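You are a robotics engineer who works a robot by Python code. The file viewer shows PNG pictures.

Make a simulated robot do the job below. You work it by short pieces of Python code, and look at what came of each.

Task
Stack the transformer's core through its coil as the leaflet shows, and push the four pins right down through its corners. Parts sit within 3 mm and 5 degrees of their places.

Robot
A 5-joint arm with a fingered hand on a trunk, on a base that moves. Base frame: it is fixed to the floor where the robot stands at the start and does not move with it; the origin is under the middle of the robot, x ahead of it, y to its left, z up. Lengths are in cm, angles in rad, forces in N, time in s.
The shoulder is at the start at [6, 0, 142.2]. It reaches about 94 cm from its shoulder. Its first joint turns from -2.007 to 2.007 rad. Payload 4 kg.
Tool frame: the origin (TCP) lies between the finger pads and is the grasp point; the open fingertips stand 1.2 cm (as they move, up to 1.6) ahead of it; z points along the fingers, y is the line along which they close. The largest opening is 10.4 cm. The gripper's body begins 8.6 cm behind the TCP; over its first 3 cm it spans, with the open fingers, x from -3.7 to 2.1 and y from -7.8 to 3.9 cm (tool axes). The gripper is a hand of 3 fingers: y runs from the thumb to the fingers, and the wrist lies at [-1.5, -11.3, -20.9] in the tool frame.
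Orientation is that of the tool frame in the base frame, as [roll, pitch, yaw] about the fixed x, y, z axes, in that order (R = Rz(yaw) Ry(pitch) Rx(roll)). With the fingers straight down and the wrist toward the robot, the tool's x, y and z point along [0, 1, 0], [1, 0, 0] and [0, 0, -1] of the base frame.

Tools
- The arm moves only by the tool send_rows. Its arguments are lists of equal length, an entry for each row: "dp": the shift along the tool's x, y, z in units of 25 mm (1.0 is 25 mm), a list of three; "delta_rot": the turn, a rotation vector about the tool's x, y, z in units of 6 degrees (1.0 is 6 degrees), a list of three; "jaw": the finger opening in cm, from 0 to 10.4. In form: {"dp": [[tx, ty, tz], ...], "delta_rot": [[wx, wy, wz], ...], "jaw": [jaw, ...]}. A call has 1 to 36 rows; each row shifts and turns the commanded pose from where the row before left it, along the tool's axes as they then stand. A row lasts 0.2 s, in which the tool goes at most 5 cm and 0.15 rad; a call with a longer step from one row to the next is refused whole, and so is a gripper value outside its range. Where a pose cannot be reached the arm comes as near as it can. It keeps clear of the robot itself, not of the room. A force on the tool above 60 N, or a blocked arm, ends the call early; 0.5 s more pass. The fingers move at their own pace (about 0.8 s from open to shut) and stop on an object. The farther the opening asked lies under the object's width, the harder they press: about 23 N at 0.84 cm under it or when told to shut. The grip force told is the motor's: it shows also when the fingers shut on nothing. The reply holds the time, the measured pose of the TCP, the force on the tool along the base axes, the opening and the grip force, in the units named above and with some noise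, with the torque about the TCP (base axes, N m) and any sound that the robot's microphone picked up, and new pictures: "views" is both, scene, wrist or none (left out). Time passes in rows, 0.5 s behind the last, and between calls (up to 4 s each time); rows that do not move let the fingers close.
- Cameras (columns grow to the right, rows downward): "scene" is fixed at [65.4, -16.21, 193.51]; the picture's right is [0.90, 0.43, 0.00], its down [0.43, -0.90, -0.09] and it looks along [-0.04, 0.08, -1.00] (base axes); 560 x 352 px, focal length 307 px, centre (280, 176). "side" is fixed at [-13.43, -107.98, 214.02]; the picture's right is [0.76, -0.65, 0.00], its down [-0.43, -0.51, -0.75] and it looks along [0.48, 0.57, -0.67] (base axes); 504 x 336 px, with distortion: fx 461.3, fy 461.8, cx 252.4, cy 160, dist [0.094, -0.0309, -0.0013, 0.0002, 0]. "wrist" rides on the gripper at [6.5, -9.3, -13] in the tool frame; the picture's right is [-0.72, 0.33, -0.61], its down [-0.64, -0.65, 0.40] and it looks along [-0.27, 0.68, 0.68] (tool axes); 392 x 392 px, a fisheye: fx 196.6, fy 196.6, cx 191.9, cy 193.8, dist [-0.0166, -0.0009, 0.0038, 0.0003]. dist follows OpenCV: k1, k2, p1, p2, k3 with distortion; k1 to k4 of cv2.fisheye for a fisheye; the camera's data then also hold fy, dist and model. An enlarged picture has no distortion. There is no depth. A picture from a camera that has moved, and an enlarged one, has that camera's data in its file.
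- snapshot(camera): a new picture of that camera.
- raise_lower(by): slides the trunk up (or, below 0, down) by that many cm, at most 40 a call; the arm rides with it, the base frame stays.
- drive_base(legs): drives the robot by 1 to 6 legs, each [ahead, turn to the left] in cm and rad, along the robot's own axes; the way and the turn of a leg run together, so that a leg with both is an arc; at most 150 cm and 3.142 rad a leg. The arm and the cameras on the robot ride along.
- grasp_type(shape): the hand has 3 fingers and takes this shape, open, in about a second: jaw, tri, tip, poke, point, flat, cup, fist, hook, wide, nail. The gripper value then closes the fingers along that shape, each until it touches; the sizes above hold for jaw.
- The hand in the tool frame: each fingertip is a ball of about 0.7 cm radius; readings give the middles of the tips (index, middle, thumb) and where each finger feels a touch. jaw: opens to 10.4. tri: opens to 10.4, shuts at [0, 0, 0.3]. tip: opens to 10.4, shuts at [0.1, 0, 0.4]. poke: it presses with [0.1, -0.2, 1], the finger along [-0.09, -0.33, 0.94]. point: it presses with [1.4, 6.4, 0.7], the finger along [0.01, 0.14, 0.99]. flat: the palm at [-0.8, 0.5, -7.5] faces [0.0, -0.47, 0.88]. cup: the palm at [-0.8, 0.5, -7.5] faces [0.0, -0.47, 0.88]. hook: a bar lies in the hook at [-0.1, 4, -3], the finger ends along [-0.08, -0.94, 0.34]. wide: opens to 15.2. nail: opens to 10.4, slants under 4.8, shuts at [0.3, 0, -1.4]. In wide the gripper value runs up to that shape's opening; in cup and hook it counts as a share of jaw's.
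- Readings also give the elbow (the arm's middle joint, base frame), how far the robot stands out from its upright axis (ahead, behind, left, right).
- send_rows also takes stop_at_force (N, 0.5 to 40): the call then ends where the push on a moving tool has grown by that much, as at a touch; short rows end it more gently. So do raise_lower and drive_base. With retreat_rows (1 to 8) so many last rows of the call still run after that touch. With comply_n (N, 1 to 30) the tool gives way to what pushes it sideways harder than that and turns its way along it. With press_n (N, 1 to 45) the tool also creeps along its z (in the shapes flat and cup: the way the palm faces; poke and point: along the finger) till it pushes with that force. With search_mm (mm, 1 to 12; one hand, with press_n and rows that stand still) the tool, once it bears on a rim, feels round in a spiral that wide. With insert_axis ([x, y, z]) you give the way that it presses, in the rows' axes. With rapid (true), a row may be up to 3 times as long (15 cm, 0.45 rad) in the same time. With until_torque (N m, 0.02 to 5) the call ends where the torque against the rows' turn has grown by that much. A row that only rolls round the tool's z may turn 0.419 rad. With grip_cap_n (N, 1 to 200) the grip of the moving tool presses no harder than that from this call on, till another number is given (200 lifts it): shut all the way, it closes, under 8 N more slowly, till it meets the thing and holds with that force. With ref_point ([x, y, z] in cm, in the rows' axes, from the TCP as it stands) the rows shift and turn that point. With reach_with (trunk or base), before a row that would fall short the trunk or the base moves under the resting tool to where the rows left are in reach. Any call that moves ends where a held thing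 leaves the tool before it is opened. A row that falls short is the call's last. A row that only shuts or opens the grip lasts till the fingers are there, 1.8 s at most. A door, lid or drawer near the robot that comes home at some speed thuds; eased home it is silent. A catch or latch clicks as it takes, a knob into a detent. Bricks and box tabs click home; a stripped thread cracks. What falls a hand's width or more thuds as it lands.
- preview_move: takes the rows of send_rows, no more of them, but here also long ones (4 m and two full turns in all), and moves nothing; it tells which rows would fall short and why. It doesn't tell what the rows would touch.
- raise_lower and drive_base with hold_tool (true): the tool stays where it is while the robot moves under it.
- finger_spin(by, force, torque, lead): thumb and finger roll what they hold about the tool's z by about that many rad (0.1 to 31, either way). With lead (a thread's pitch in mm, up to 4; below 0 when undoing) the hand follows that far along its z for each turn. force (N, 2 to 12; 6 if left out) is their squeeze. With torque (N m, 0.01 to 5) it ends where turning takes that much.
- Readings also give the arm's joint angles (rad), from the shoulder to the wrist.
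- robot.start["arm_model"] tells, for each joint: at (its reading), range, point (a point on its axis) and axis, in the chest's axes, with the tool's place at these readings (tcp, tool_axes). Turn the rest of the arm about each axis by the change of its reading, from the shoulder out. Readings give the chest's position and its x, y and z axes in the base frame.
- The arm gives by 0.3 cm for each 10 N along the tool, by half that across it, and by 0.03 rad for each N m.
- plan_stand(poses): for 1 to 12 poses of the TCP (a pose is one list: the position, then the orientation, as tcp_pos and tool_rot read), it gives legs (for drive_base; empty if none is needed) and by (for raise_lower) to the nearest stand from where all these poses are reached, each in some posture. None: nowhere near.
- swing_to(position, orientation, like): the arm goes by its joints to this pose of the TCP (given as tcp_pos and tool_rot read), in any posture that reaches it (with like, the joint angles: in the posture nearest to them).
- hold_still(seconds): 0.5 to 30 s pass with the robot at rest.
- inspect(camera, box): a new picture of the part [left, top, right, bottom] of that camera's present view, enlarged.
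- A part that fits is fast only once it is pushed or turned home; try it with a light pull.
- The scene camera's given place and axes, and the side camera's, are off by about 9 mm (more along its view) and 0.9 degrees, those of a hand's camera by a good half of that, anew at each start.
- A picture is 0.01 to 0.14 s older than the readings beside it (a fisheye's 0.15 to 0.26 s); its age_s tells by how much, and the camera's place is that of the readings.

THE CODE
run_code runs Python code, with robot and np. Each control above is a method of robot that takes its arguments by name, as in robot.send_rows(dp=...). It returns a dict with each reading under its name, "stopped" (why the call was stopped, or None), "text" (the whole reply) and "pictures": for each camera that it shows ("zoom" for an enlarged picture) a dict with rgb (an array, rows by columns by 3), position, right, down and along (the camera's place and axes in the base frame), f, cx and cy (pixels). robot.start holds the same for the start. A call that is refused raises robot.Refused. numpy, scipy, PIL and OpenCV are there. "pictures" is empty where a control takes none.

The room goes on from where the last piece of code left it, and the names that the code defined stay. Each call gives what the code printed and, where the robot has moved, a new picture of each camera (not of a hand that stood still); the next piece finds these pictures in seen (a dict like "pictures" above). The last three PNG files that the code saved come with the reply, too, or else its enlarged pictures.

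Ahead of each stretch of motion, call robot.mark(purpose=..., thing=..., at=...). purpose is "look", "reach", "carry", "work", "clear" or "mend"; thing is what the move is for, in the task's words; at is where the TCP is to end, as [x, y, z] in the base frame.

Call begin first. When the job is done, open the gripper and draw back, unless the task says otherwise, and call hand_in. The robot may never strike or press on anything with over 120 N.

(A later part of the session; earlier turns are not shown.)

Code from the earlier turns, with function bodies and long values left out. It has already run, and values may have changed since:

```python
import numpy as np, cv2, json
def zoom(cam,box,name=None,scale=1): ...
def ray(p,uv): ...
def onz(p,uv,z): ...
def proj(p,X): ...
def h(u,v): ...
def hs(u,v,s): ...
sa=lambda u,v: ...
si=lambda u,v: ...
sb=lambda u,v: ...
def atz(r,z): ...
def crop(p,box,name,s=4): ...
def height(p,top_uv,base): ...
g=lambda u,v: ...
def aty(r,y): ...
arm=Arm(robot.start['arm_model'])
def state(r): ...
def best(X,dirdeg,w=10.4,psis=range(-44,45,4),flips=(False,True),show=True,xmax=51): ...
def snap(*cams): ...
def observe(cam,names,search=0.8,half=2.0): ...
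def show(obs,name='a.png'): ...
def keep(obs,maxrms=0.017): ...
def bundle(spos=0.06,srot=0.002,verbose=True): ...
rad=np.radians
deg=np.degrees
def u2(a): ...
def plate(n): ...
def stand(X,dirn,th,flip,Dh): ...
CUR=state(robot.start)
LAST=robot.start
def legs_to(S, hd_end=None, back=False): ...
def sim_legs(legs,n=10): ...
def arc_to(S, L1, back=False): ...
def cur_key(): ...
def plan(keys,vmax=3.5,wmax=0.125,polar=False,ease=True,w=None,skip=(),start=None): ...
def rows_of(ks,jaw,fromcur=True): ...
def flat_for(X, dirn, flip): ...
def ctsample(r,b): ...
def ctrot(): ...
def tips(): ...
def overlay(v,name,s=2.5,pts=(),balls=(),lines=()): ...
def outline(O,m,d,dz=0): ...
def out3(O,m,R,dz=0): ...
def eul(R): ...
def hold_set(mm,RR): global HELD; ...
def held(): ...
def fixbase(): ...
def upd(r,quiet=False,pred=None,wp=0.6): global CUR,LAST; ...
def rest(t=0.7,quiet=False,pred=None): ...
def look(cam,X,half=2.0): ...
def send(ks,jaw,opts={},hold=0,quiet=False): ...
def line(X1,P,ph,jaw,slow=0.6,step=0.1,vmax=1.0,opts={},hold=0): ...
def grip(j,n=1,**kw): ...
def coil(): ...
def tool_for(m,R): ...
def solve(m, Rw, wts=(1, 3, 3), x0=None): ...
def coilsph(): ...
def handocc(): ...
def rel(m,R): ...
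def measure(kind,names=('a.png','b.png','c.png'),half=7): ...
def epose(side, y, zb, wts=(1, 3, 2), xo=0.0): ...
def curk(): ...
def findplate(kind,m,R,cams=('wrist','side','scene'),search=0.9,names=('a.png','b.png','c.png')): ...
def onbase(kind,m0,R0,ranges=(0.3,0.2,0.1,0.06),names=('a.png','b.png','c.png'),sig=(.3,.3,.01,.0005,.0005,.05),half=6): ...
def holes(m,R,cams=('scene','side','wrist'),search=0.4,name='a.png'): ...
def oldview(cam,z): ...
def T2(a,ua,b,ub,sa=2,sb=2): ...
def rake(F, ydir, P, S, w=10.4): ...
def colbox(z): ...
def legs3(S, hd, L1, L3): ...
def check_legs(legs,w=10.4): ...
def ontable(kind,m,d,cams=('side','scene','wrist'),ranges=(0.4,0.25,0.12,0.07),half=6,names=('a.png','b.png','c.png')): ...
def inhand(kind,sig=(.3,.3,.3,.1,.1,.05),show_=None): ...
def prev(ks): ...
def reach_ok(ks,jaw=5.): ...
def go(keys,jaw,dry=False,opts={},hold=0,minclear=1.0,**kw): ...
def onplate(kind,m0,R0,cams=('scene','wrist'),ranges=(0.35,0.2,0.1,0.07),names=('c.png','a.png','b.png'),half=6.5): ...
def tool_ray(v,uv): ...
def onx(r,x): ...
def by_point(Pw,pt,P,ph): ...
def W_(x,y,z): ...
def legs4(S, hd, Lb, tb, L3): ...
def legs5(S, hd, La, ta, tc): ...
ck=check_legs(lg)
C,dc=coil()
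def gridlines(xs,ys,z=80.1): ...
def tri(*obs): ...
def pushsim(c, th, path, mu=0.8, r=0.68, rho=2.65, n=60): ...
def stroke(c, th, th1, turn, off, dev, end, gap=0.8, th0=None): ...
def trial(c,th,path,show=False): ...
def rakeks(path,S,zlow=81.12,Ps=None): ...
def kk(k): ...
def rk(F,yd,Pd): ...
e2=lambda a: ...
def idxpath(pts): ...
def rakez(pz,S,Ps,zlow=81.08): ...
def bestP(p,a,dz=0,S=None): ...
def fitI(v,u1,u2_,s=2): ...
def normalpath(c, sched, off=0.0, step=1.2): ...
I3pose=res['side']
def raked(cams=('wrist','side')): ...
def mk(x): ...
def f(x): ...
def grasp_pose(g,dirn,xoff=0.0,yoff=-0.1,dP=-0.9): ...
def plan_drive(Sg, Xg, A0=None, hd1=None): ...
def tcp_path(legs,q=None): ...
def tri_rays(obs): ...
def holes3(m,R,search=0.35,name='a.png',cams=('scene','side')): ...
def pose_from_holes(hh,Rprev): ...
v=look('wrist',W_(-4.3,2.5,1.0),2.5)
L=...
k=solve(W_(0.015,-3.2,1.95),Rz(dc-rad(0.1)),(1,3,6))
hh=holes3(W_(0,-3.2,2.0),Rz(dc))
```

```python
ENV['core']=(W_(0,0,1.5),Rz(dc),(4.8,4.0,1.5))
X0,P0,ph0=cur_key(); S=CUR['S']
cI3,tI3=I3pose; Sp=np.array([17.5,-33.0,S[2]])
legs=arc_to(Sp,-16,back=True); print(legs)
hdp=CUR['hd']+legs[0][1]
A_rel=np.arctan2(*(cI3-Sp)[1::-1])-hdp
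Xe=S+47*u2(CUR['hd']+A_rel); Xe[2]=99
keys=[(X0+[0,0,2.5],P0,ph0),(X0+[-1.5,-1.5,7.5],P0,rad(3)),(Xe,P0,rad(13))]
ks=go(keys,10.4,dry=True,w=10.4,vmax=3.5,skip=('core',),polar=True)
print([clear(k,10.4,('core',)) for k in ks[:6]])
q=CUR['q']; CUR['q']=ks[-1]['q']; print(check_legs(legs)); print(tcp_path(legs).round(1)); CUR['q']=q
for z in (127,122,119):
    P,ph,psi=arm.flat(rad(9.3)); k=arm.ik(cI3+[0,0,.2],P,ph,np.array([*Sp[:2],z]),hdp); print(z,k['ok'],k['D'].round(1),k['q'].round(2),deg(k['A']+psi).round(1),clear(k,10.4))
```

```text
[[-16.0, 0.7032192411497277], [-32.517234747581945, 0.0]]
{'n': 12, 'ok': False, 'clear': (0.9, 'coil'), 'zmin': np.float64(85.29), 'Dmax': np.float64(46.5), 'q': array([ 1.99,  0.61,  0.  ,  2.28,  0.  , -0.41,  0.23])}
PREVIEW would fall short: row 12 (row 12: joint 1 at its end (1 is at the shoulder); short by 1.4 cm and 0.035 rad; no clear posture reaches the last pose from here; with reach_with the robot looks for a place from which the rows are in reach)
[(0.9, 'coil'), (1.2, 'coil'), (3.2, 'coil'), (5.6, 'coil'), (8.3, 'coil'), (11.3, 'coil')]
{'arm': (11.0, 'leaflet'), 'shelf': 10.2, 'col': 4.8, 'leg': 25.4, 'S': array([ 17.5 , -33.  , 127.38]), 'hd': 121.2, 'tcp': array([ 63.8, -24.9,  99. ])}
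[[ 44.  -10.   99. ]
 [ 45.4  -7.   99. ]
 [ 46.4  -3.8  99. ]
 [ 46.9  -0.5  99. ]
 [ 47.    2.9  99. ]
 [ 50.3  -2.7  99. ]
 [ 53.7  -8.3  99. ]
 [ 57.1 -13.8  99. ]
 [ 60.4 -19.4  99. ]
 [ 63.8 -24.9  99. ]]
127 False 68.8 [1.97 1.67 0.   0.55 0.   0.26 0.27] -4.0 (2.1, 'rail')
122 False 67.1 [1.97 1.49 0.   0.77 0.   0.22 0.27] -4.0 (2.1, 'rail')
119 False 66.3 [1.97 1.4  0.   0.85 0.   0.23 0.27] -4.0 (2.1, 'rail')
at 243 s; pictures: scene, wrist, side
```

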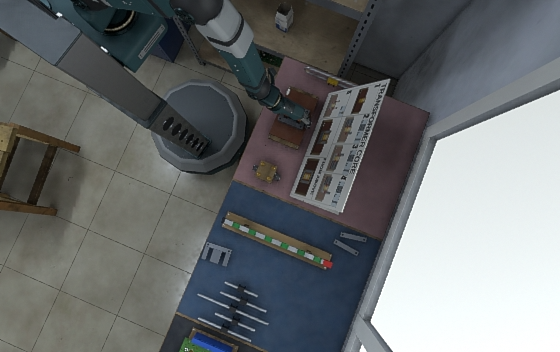

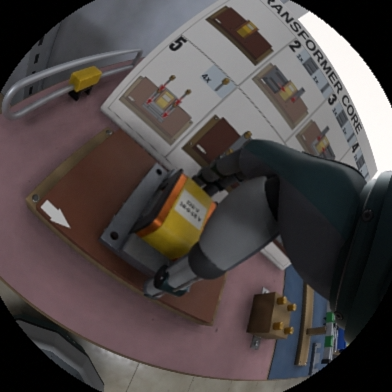

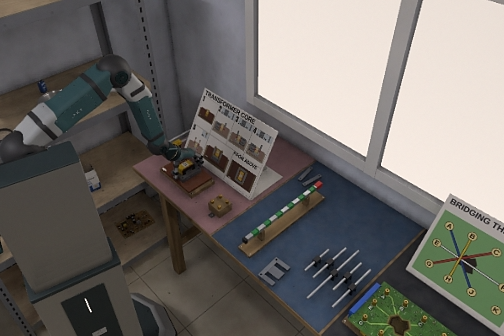

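```python
Sp=np.array([17.5,-29.0,S[2]]); hdp=rad(105)
legs=legs3(Sp,hdp,-14,-14); print(legs)
A_rel=np.arctan2(*(cI3-Sp)[1::-1])-hdp
Xe=S+50*u2(CUR['hd']+A_rel); Xe[2]=98
keys=[(X0+[0,0,2.5],P0,ph0),(X0+[-0.8,-1.5,7.0],P0,rad(3)),(Xe,P0,rad(11))]
ks=go(keys,10.4,dry=True,w=10.4,vmax=3.5,skip=('core',),polar=True)
q=CUR['q']; CUR['q']=ks[-1]['q']; print(check_legs(legs)); print(tcp_path(legs).round(1)); CUR['q']=q
for z in (122,120):
    P,ph,psi=arm.flat(rad(6.6)); k=arm.ik(cI3+[0,0,.2],P,ph,np.array([*Sp[:2],z]),hdp); print(z,k['ok'],k['D'].round(1),k['q'].round(2),deg(k['A']+psi).round(1),clear(k,10.4))
```

```text
[[-14.0, 0.7586695079567626], [-16.797600715317856, 0.0], [-14.0, -0.33841234046182134]]
{'n': 9, 'ok': True, 'clear': (0.9, 'coil'), 'zmin': np.float64(85.29), 'Dmax': np.float64(46.5), 'q': array([ 1.76,  0.68,  0.  ,  2.17,  0.  , -0.37,  0.19])}
{'arm': (4.9, 'leaflet'), 'shelf': 10.0, 'col': 8.9, 'leg': 25.3, 'S': array([ 17.5 , -29.  , 127.38]), 'hd': 105.0, 'tcp': array([ 67.1, -23. ,  98. ])}
[[ 50.    0.9  98. ]
 [ 49.8   5.6  98. ]
 [ 49.   10.2  98. ]
 [ 47.4  14.7  98. ]
 [ 45.2  18.8  98. ]
 [ 47.1  16.   98. ]
 [ 49.   13.3  98. ]
 [ 50.9  10.5  98. ]
 [ 52.8   7.7  98. ]
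 [ 54.7   4.9  98. ]
 [ 57.9  -0.3  98. ]
 [ 60.8  -5.7  98. ]
 [ 63.3 -11.3  98. ]
 [ 65.4 -17.1  98. ]
 [ 67.1 -23.   98. ]]
122 True 66.8 [1.74 1.47 0.   0.8  0.   0.22 0.19] -3.4 (2.1, 'leaflet')
120 True 66.2 [1.74 1.41 0.   0.86 0.   0.22 0.19] -3.4 (2.1, 'leaflet')
at 245 s; pictures: scene, wrist, side
```

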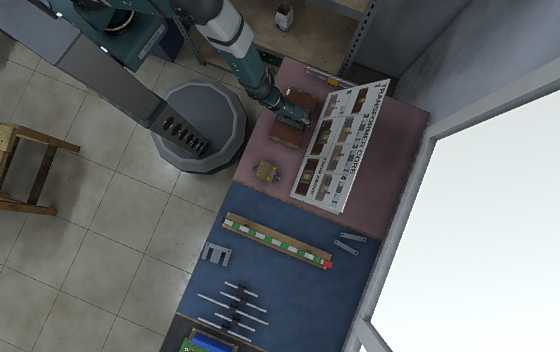

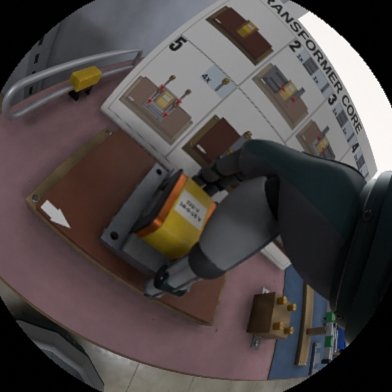

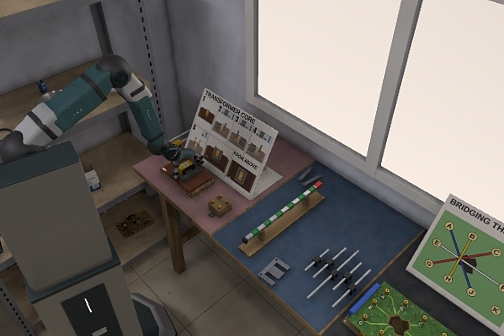

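```python
r=send(ks,10.4)
robot.mark(purpose='reach',thing='I plate for layer 2',at=[float(cI3[0]),float(cI3[1]),81.2])
legs=legs3(Sp,hdp,-14,-14)
r=upd(robot.drive_base(legs=legs)); assert not r['stopped']
r=upd(robot.raise_lower(by=-6))
r=upd(robot.grasp_type(shape='tip')); print(LAST['fingertips'])
snap('scene','side')
hh=holes3(W_(0,-3.2,2.0),Rz(dc),name=None); hh=holes3(W_(0,3.2,1.0),Rz(dc),name=None)
v=look('scene',W_(0,0,2),6); overlay(v,'a.png',2); v=look('side',W_(0,0,2),6); overlay(v,'b.png',2)
```

```text
t 249.0 X [49.47 -3.77 97.97] A,P,ph [-19.61  52.13  11.03] F [-0.9, -0.7, 0.2] open 9.46 grip 0.0 S [  1.7  11.  127.4] hd 80.9 stop None
   miss [ 0.06  0.11 -0.14] [ 0.01 -0.03  0.03]
t 254.1 X [ 67.45 -22.28  97.89] A,P,ph [ 5.04 52.11 11.09] F [0.0, 0.3, 0.1] open 9.46 grip 0.0 S [ 17.9 -28.8 127.3] hd 105.5 stop None
t 255.5 X [ 67.49 -22.36  91.94] A,P,ph [ 5.09 52.1  11.14] F [0.8, -0.2, 0.2] open 9.46 grip 0.0 S [ 18.  -28.9 121.3] hd 105.5 stop None
t 256.5 X [ 67.48 -22.36  91.94] A,P,ph [ 5.09 52.06 11.14] F [0.4, 0.5, 0.4] open 9.72 grip 0.1 S [ 18.  -28.9 121.3] hd 105.5 stop None
[[0.05, 5.89, 0.18], [-0.94, -0.32, -4.59], [-0.02, -5.92, 0.1]]
   -4 scene [-4.033 -3.186  2.   ] rms 0.005 con 0.6
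   4 scene [ 3.964 -3.195  2.   ] rms 0.005 con 0.58
   4 side [ 3.963 -3.189  2.   ] rms 0.006 con 0.48
4 tri [ 3.963 -3.194  2.003] 0.003
   -4 scene [-3.959  3.229  1.   ] rms 0.004 con 0.65
   4 scene [4.034 3.182 1.   ] rms 0.006 con 0.62
at 258 s; pictures: scene, wrist, side, a.png, b.png
```

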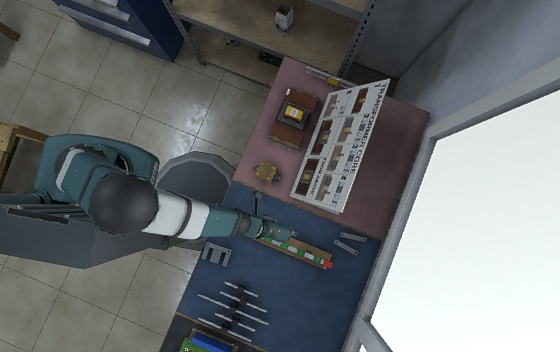

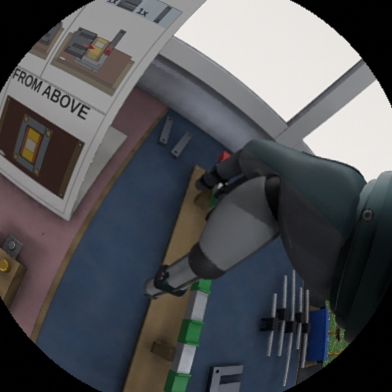

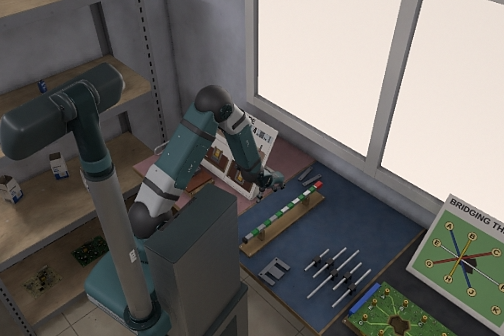

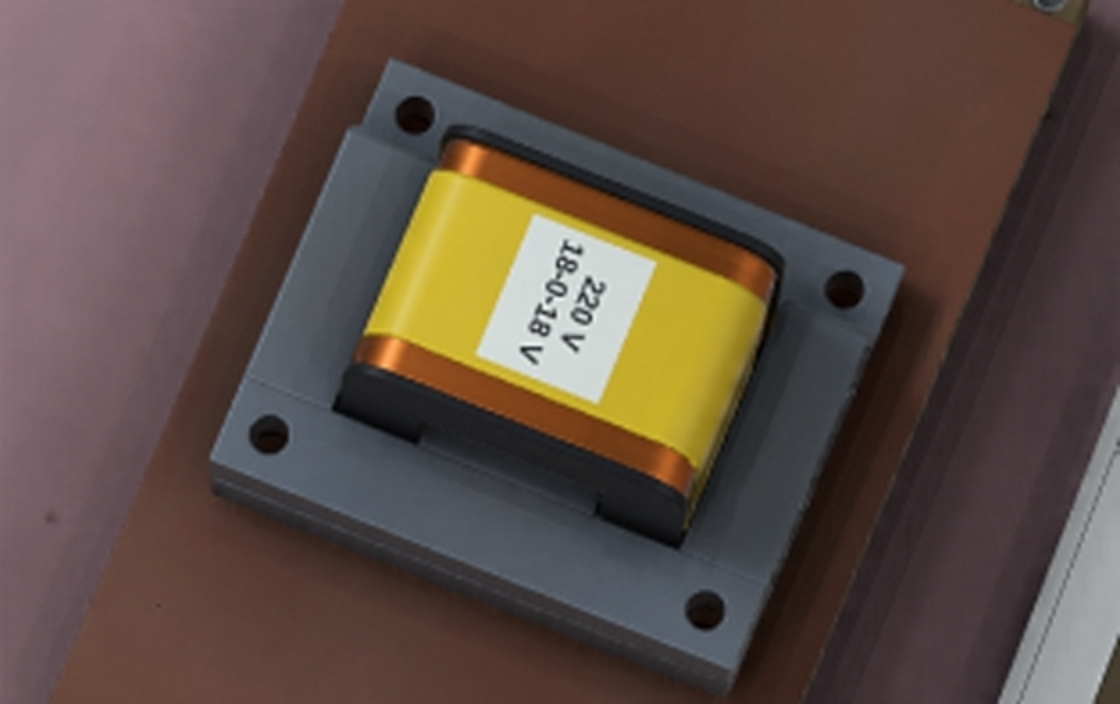

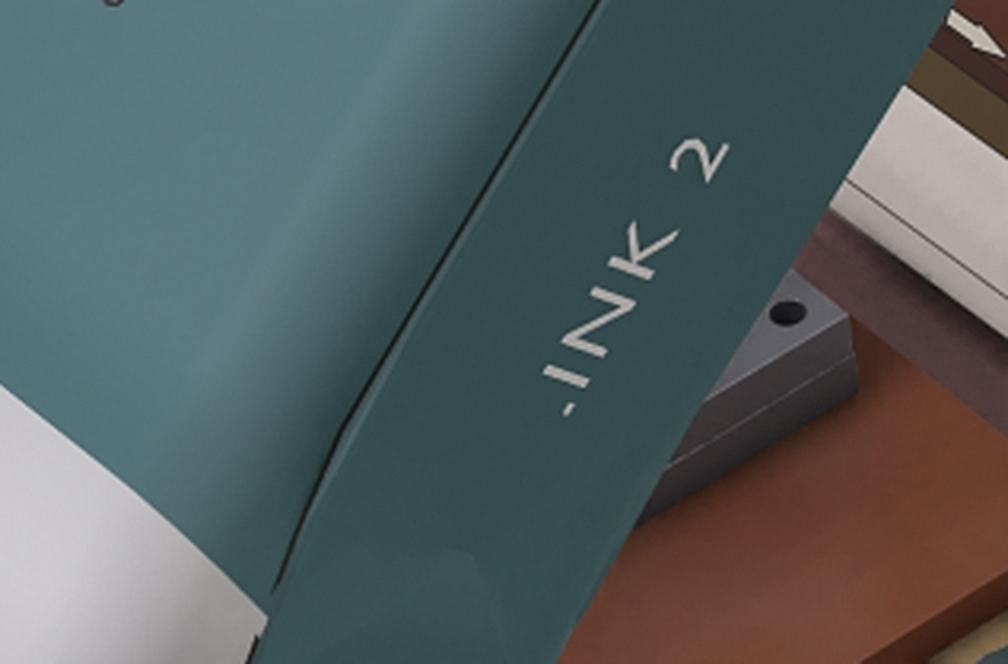

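```python
G,P,ph,th=grasp_pose(cI3,tI3,xoff=0.02,yoff=0.0,dP=-0.5); G[2]=81.1; print(G,deg([P,ph,th]))
keys=[((79,-21.6,89.3),P,ph),(G+[-3.5,-0.5,4.6],P,ph),(G+[-0.4,0,2.6],P,ph),(G+[0,0,1.6],P,ph)]
ks=go(keys,10.4,vmax=3,w=10.4,dry=True); print([clear(k,10.4) for k in ks])
assert min(clear(k,10.4)[0] for k in ks)>1.2
r=send(ks,10.4)
print(LAST['fingertips'],tips().round(2))
res=ontable('I',cI3,tI3,cams=('wrist','side'),names=('a.png','b.png'))
```

```text
[ 92.483 -19.957  81.1  ] [52.014 10.707  6.496]
{'n': 11, 'ok': True, 'clear': (0.9, 'leaflet'), 'zmin': np.float64(82.7), 'Dmax': np.float64(65.6), 'q': array([1.75, 1.38, 0.  , 0.92, 0.  , 0.18, 0.19])}
[(5.4, 'rail'), (5.2, 'rail'), (4.8, 'rail'), (4.3, 'rail'), (3.9, 'rail'), (3.5, 'rail'), (3.1, 'rail'), (2.6, 'leaflet'), (1.5, 'leaflet'), (0.9, 'leaflet'), (1.3, 'leaflet'), (1.7, 'leaflet')]
Traceback (most recent call last):
  File "code142", line 4, in <module>
    assert min(clear(k,10.4)[0] for k in ks)>1.2
           ^^^^^^^^^^^^^^^^^^^^^^^^^^^^^^^^^^^^^
AssertionError
at 260 s; pictures: scene, wrist, side
```

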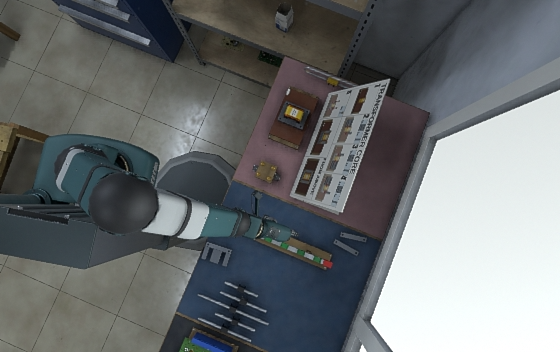

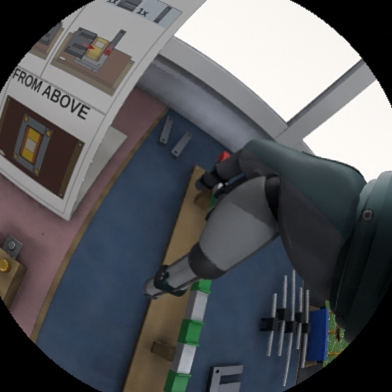

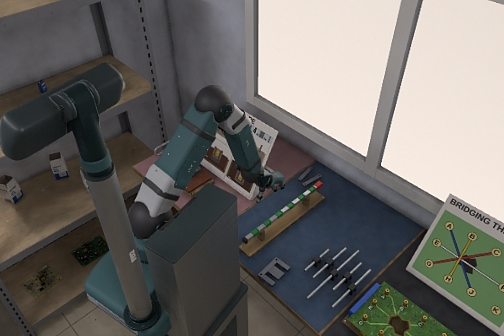

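```python
bestk=None
for y1 in (-21.8,-22.4):
  for dy2 in (-1.0,-1.5,-2.0):
    for dy3 in (-0.3,-0.7):
        keys=[((79,y1,89.3),P,ph),(G+[-3.5,dy2,4.6],P,ph),(G+[-0.4,dy3,2.6],P,ph),(G+[0,0,1.6],P,ph)]
        ks,info=plan(keys,vmax=3,w=10.4); sc=sorted(clear(k,10.4)[0] for k in ks)[:3]
        if bestk is None or sc>bestk[0]: bestk=(sc,(y1,dy2,dy3),ks)
print(bestk[:2]); ks=bestk[2]; print([clear(k,10.4) for k in ks])
assert bestk[0][0]>1.4
r=send(ks,10.4)
print(LAST['fingertips'],tips().round(2))
res=ontable('I',cI3,tI3,cams=('wrist','side'),names=('a.png','b.png'))
```

```text
([1.7, 1.9, 2.2], (-21.8, -2.0, -0.7))
[(5.4, 'rail'), (5.2, 'rail'), (4.8, 'rail'), (4.3, 'rail'), (3.8, 'rail'), (3.2, 'rail'), (2.6, 'rail'), (2.5, 'rail'), (2.3, 'leaflet'), (2.2, 'leaflet'), (1.9, 'leaflet'), (1.7, 'leaflet')]
t 264.4 X [ 92.47 -19.96  82.69] A,P,ph [ 5.2  52.06 10.71] F [0.3, -0.9, 1.1] open 9.73 grip 0.0 S [ 18.  -28.9 121.3] hd 105.5 stop None
   miss [-0.06  0.   -0.06] [-0.    0.04  0.  ]
[[0.05, 5.89, 0.18], [-0.9, -0.49, -4.62], [-0.02, -5.92, 0.1]] [[ 98.36 -20.23  82.56]
 [ 91.86 -21.35  87.17]
 [ 86.56 -19.62  82.54]]
wrist [ 92.597 -19.926  81.013] -3.51 147 126
side [ 92.475 -19.952  81.01 ] -3.38 150 145
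at 265 s; pictures: scene, wrist, side, a.png, b.png
```

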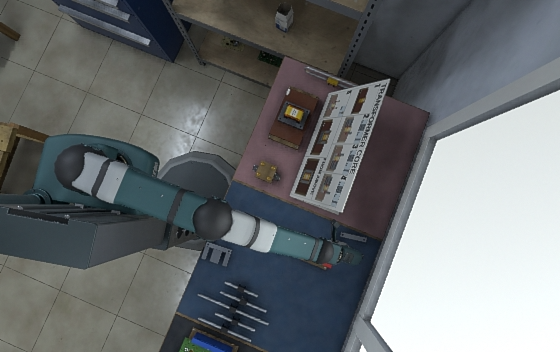

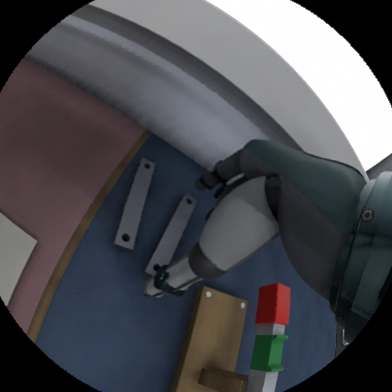

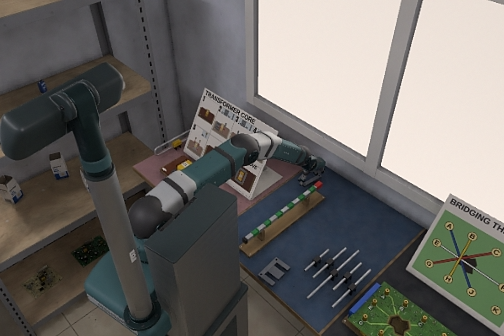

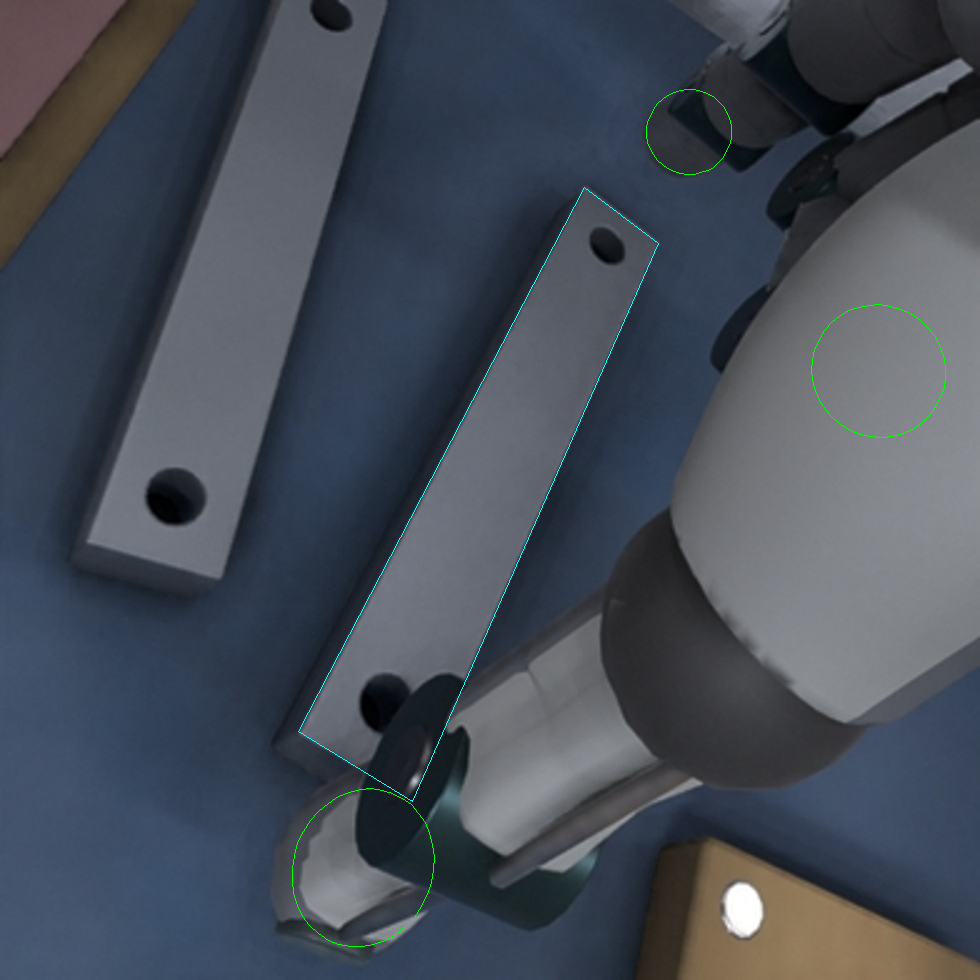

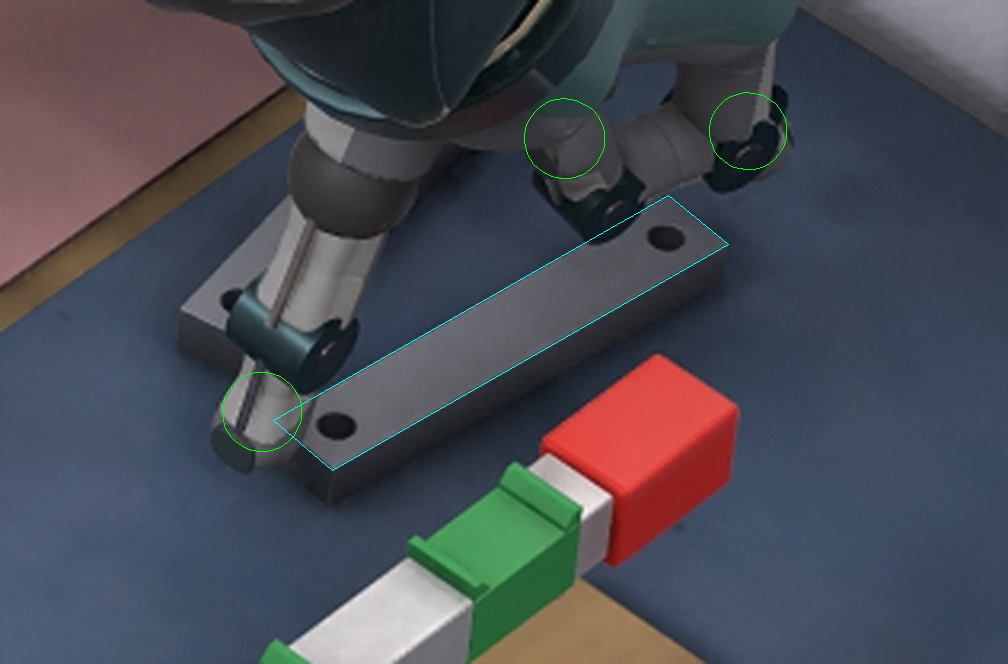

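```python
T=lambda p:CUR['X']+CUR['R']@np.array(p,float)
snap('side','scene')
cen=T([-1.1,2,-3.5])
vs=look('side',cen,3.5); vw=look('wrist',cen,4); vc=look('scene',cen,5)
def tl(x,ys,zs): return [np.linspace(T([x,y,zs[0]]),T([x,y,zs[-1]]),8) for y in ys]+[np.linspace(T([x,ys[0],z]),T([x,ys[-1],z]),8) for z in zs]
overlay(vs,'a.png',2,lines=tl(-1.9,[0,1,2,3,4,5],[-2,-3,-4,-5]),balls=tips())
overlay(vw,'b.png',2.5,lines=tl(-0.3,[0,1,2,3,4,5],[-2,-3,-4,-5]),balls=tips())
overlay(vc,'c.png',2,balls=tips())
```

```text
at 267 s; pictures: a.png, b.png, c.png
```

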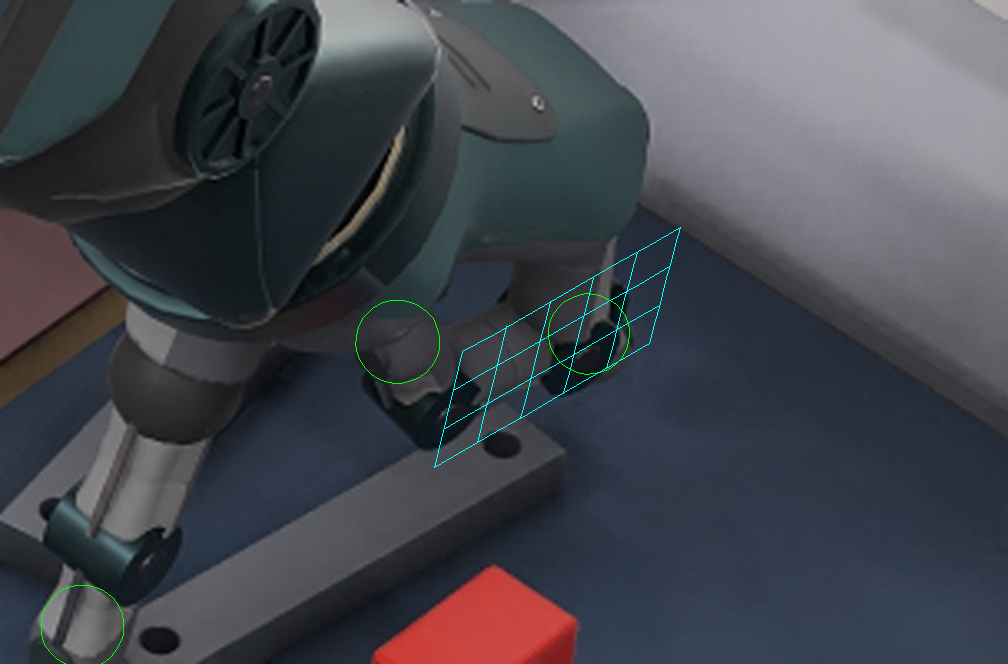

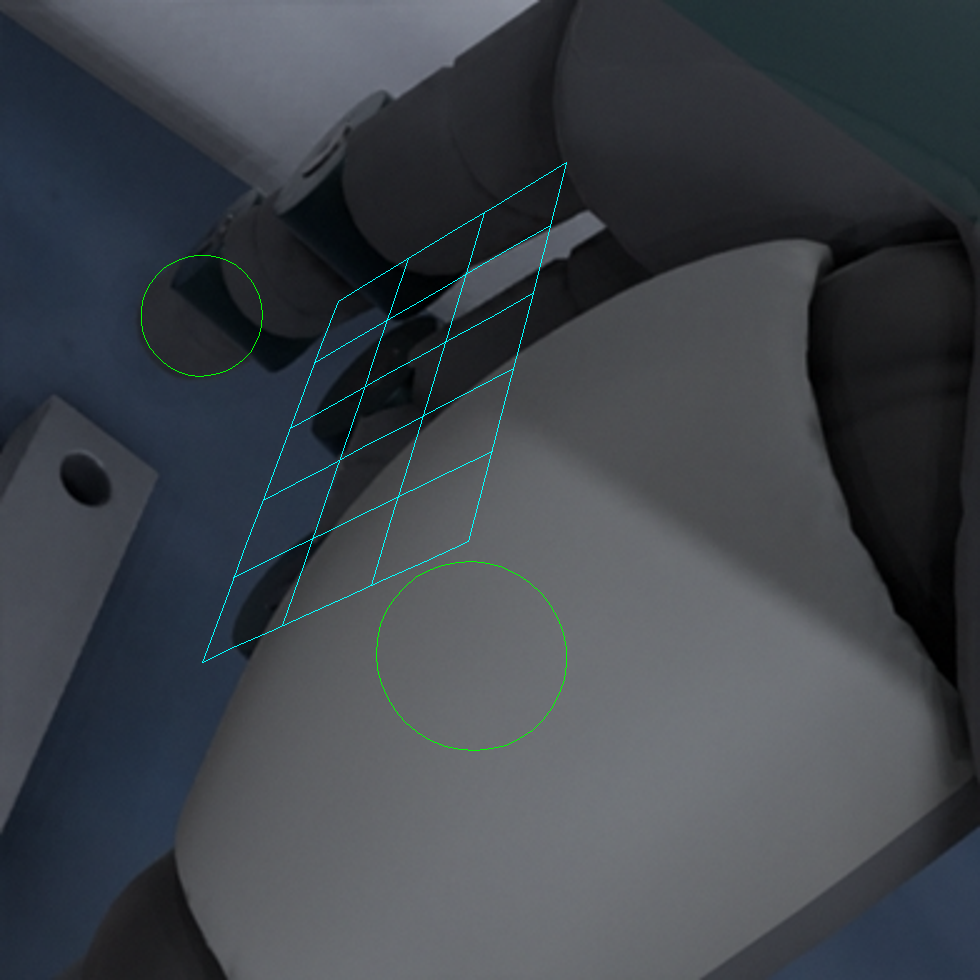

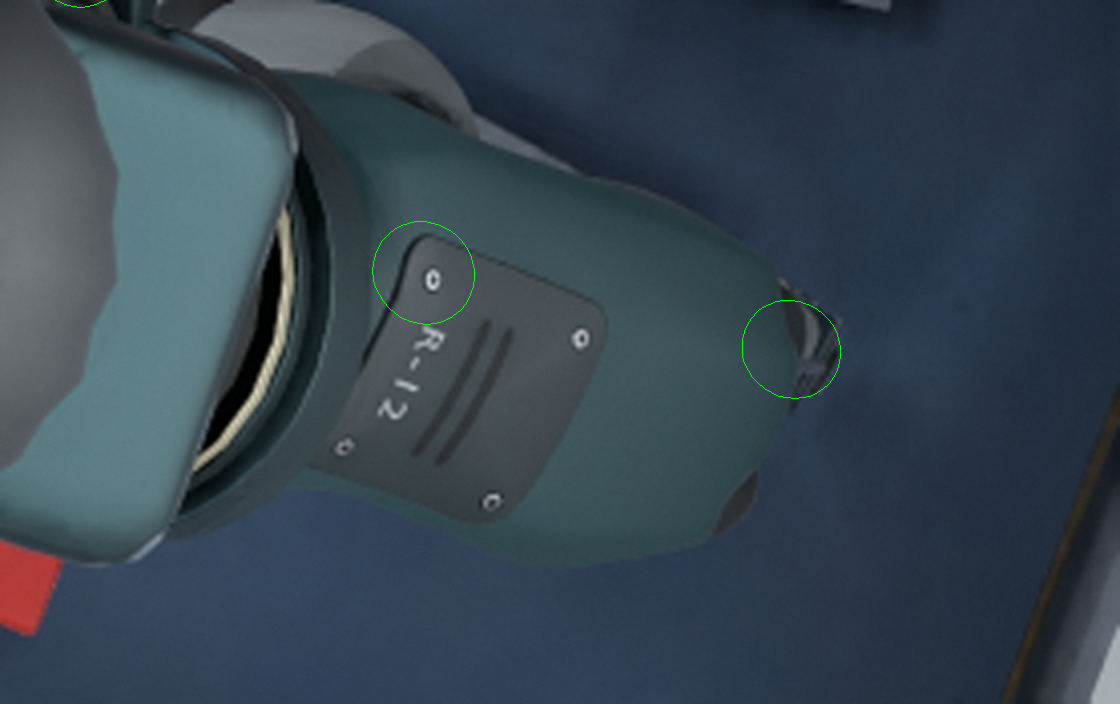

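```python
cm=(res['wrist'][0]+res['side'][0])/2
G2=grasp_pose(cm,tI3,xoff=0.04,yoff=0.0)[0]; G2[2]=80.8
r=line(G2,P,ph,10.4,slow=0.7,opts=dict(stop_at_force=3))
print(tips().round(2))
assert r['stopped'] or CUR['X'][2]<81.1
r=upd(robot.send_rows(dp=[[0,0,0]]*3,delta_rot=[[0,0,0]]*3,jaw=[0.,0.,0.],grip_cap_n=10))
print(LAST['fingertips'],tips().round(2))
res=ontable('I',cm,tI3,cams=('wrist','side'),names=('a.png','b.png'),ranges=(0.25,0.12,0.07))
```

```text
t 271.5 X [ 92.51 -19.98  80.94] A,P,ph [ 5.23 52.21 10.8 ] F [0.1, 0.9, 1.9] open 9.73 grip 0.1 S [ 18.  -28.9 121.3] hd 105.5 stop stopped in row 10: the force on the tool changed by as much as was asked; the commanded pose now lies on the row's line, as far along as the tool got
    {'touch': [[-0.05, 5.88, 0.89], None, [-0.15, -6.03, 0.79]]}
   miss [-0.03  0.    0.14] [ 0.04  0.2  -0.02]
[[ 98.39 -20.25  80.8 ]
 [ 91.91 -21.37  85.43]
 [ 86.49 -19.66  80.82]]
t 272.7 X [ 92.47 -19.94  81.09] A,P,ph [ 5.17 52.2  10.76] F [-0.9, 0.5, 3.6] open 8.99 grip 10.2 S [ 18.  -28.9 121.3] hd 105.5 stop None
    {'mean force': [-1.19, 0.09, 3.53], 'touch': [[0.11, 4.76, 0.01], None, [0.04, -4.93, 0.22]]}
[[0.0, 5.31, 0.43], [-0.88, -0.29, -5.09], [0.07, -5.35, 0.29]] [[ 97.78 -20.21  80.7 ]
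 [ 92.07 -21.37  86.05]
 [ 87.14 -19.52  80.79]]
wrist [ 92.543 -19.864  81.011] -3.41 135 120
side [ 92.568 -19.953  81.011] -3.39 113 96
at 273 s; pictures: scene, wrist, side, a.png, b.png
```

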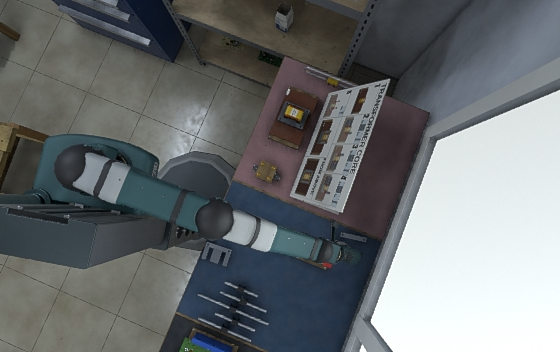

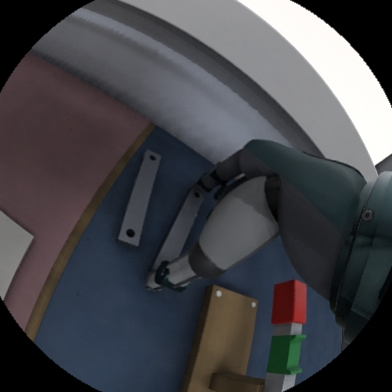

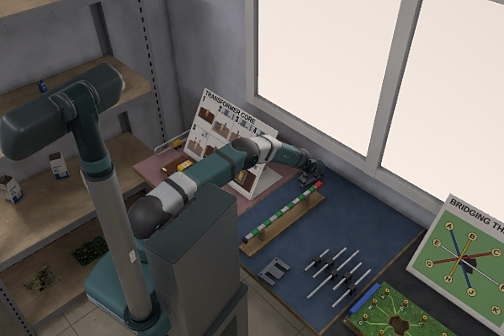

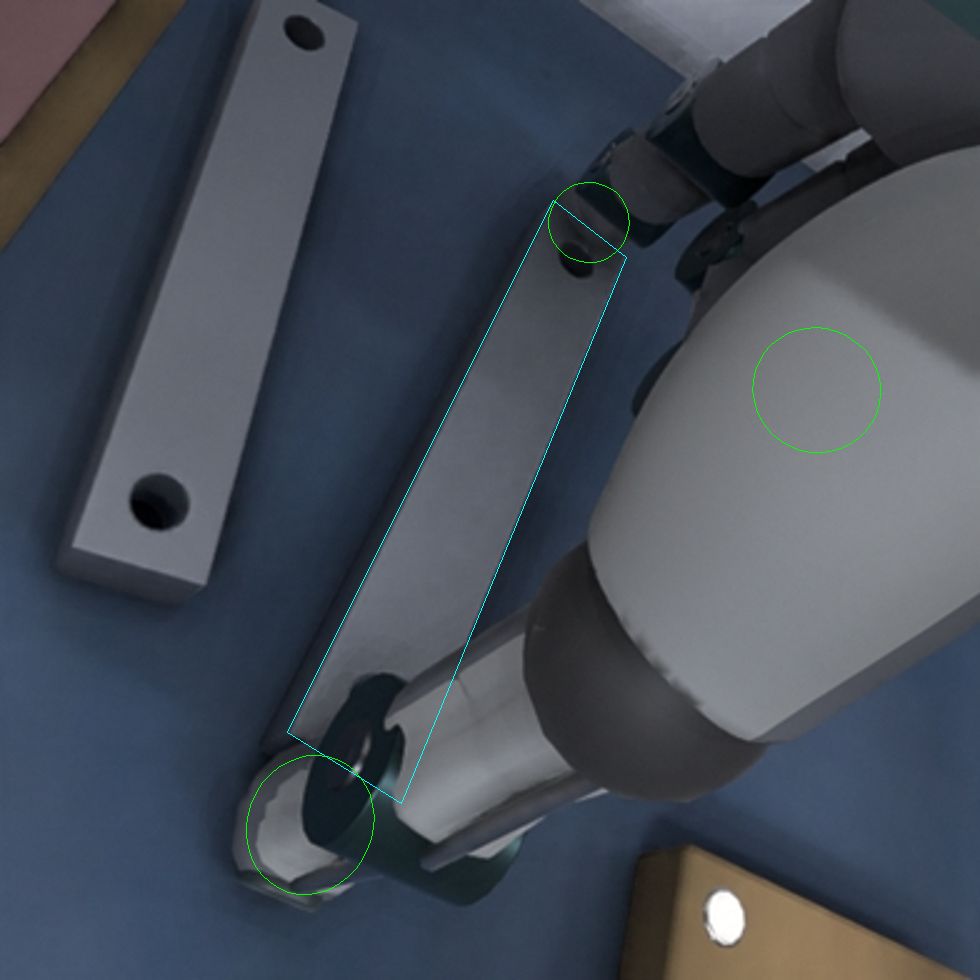

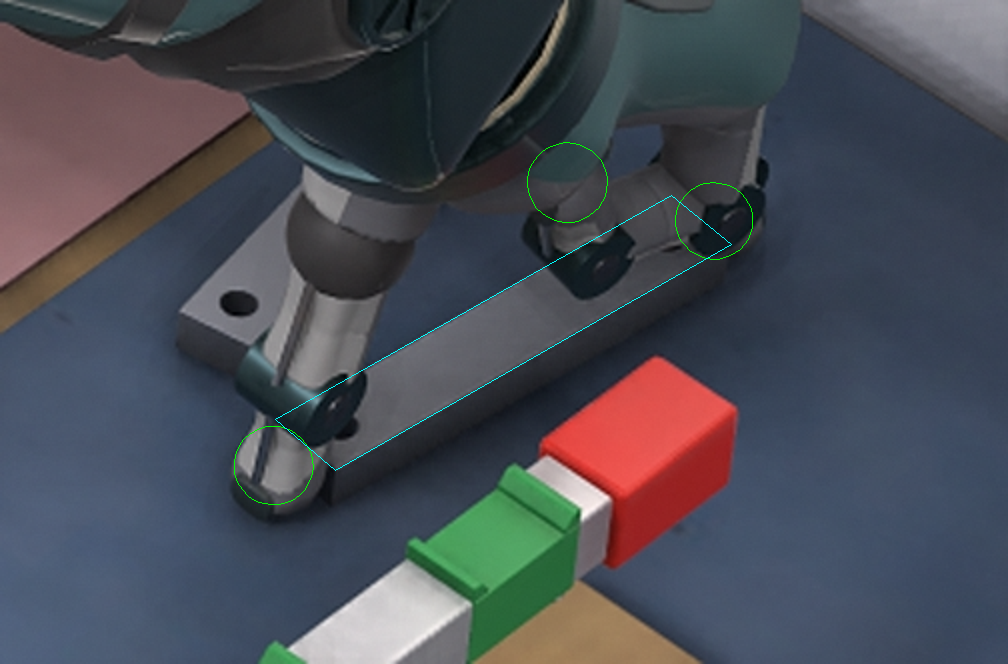

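```python
hold_set((res['wrist'][0]),Rz(res['wrist'][1])); print(HELD[0].round(2))
robot.mark(purpose='carry',thing='I plate for layer 2',at=[float(x) for x in W_(0,3.2,2.1)])
X0,P0,ph0=cur_key()
r=send([curk()]+[arm.ik(X0+np.array([0,-0.25*z*z,z]),P0,ph0,CUR['S'],CUR['hd']) for z in (0.15,0.45,0.8,1.1)],0.,hold=3)
a,b=inhand('I',show_='a.png',sig=(.3,.3,.3,.2,.05,.05))
X1=CUR['X']; Xr=CUR['S']+43.5*u2(rad(14.6)); Xr[2]=89.8
keys=[(X0+[-3.5,-2.0,2.8],P0,ph0),((80,-21.8,85),P0,ph0),((69,-20.3,87.5),P0,ph0),(Xr,P0,ph0)]
ks,info=plan(keys,vmax=2.5,w=9.6); print(info,[clear(k,9.6) for k in ks])
```

```text
[0.07 0.06 0.09]
t 274.3 X [ 92.47 -20.26  82.15] A,P,ph [ 4.97 52.18 10.71] F [0.3, -0.1, -1.5] open 8.98 grip 9.6 S [ 18.  -28.9 121.3] hd 105.5 stop None
    {'mean force': [-0.03, -0.11, -1.38], 'touch': [[0.06, 4.94, 0.09], None, [-0.1, -4.76, 0.02]]}
   miss [-0.02 -0.09 -0.21] [-0.03 -0.02  0.04]
in tool [0.02  0.121 0.189] [-1.03  0.04 -3.51] [-1.    0.12  0.06] 126 tips [[0.01, 5.48, 0.39], [-0.87, -0.22, -5.94], [-0.01, -5.34, 0.25]]
{'n': 15, 'ok': True, 'clear': (1.5, 'rail'), 'zmin': np.float64(82.15), 'Dmax': np.float64(65.7), 'q': array([ 1.64,  0.68,  0.  ,  2.36,  0.  , -0.56,  0.19])} [(2.0, 'leaflet'), (2.1, 'leaflet'), (2.3, 'leaflet'), (2.1, 'leaflet'), (1.6, 'rail'), (1.5, 'rail'), (1.9, 'rail'), (2.3, 'rail'), (2.8, 'rail'), (3.5, 'rail'), (4.3, 'rail'), (5.0, 'rail'), (5.9, 'rail'), (6.4, 'leaflet'), (6.6, 'leaflet'), (6.9, 'leaflet')]
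at 274 s; pictures: scene, wrist, side, a.png
```

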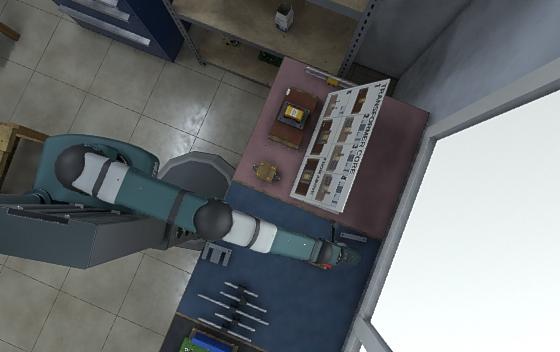

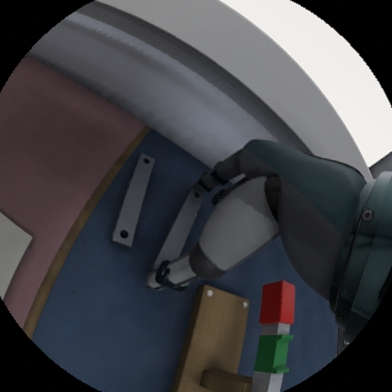

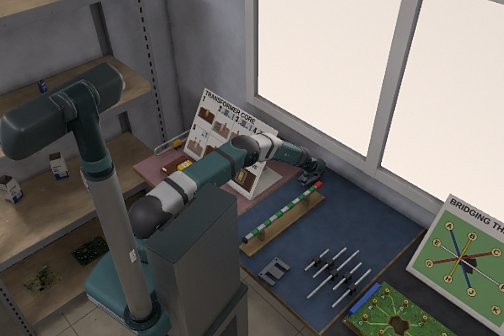

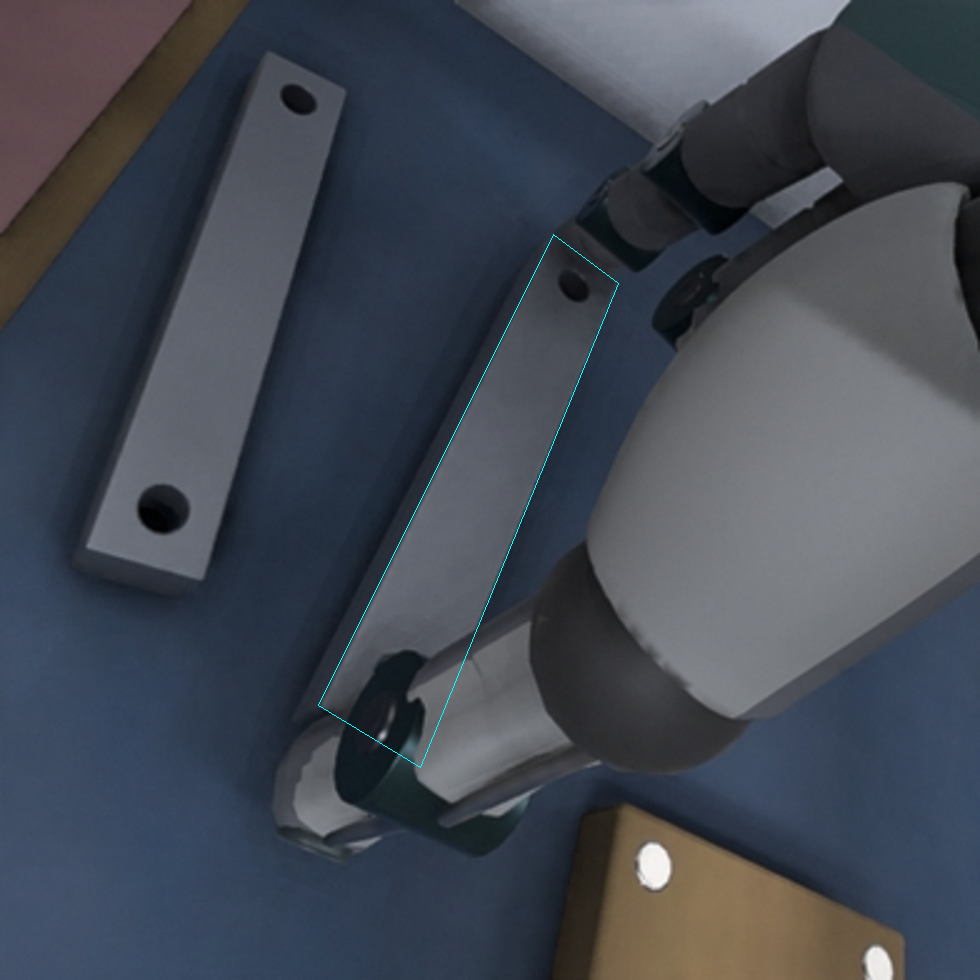

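```python
hold_set(a,b)
keys=[(X0+[-3.5,-1.8,2.9],P0,ph0),((80,-21.3,85.3),P0,ph0),((69,-20.0,87.6),P0,ph0),(Xr,P0,ph0)]
ks,info=plan(keys,vmax=2.5,w=9.6); print(info); assert info['ok'] and info['clear'][0]>1.5
r=send(ks,0.)
a,b=inhand('I',sig=(.3,.3,.3,.2,.05,.05))
assert r['grasp_force']>8 and abs((CUR['R'].T@(a-CUR['X']))[2]-HELD[0][2])<0.15
legs=[[36.7,0.0]]; ck=check_legs(legs,9.6); print(ck); assert ck['arm'][0]>1.5
r=upd(robot.drive_base(legs=legs)); r=rest(0.5)
hold_set(a,b)
w_,f_=measure('I')
```

```text
{'n': 15, 'ok': True, 'clear': (1.9, 'leaflet'), 'zmin': np.float64(82.15), 'Dmax': np.float64(65.7), 'q': array([ 1.64,  0.68,  0.  ,  2.36,  0.  , -0.56,  0.19])}
t 277.7 X [ 60.11 -17.93  89.75] A,P,ph [11.74 52.16 10.69] F [-1.1, -0.4, -1.6] open 8.97 grip 10.0 S [ 18.  -28.9 121.3] hd 105.5 stop None
    {'touch': [[0.07, 4.89, 0.22], None, [0.1, -4.73, 0.17]]}
   miss [ 0.04 -0.09 -0.27] [-0.03 -0.05  0.03]
in tool [0.037 0.225 0.348] [-1.53 -0.06  2.72] [-0.48 -0.1  -0.55] 126 tips [[0.01, 5.48, 0.39], [-0.87, -0.22, -5.94], [0.09, -5.28, 0.3]]
Traceback (most recent call last):
  File "code147", line 6, in <module>
    assert r['grasp_force']>8 and abs((CUR['R'].T@(a-CUR['X']))[2]-HELD[0][2])<0.15
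           ^^^^^^^^^^^^^^^^^^^^^^^^^^^^^^^^^^^^^^^^^^^^^^^^^^^^^^^^^^^^^^^^^^^^^^^^
AssertionError
at 278 s; pictures: scene, wrist, side, 908_zoom.png
```

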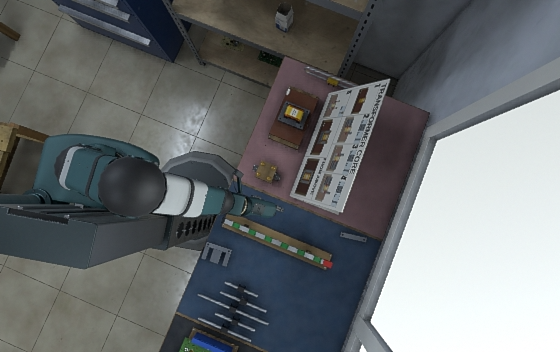

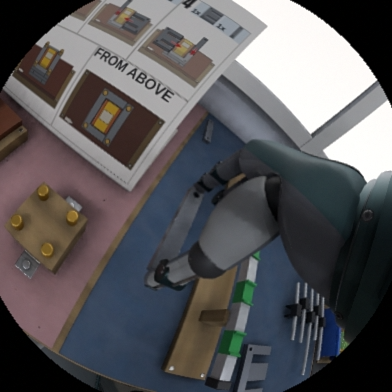

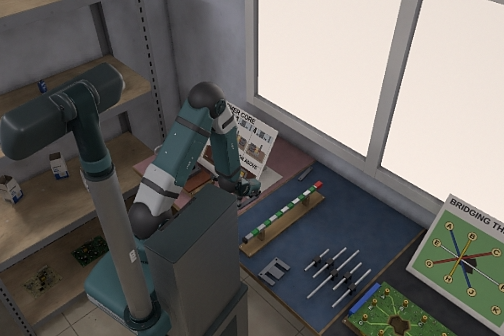

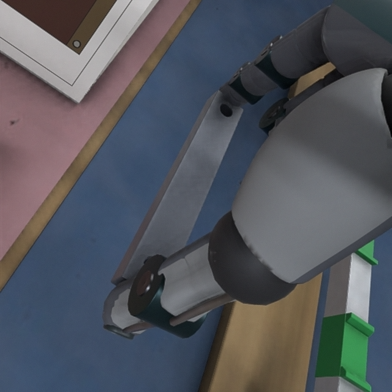

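```python
hold_set(a,b)
a,b=inhand('I',sig=(.3,.3,.3,.2,.05,.05))
r=rest(0.5)
a,b=inhand('I',sig=(.3,.3,.3,.2,.05,.05),show_='a.png')
```

```text
in tool [0.016 0.255 0.397] [-0.82 -0.29  2.78] [ 0.72 -0.2   0.06] 127 tips [[0.01, 5.48, 0.39], [-0.87, -0.22, -5.94], [0.09, -5.28, 0.3]]
t 278.2 X [ 60.14 -17.93  89.66] A,P,ph [11.73 52.12 10.63] F [0.1, 0.6, -1.1] open 9.08 grip 9.7 S [ 18.  -28.9 121.3] hd 105.5 stop None
    {'mean force': [-0.07, -0.29, -1.32], 'touch': [[-0.04, 4.88, 0.21], None, [0.04, -4.64, 0.19]]}
in tool [0.001 0.195 0.33 ] [-0.72 -0.13  3.25] [0.84 0.02 0.49] 125 tips [[0.01, 5.48, 0.39], [-0.87, -0.22, -5.94], [0.1, -5.16, 0.25]]
at 278 s; pictures: scene, wrist, side, a.png
```

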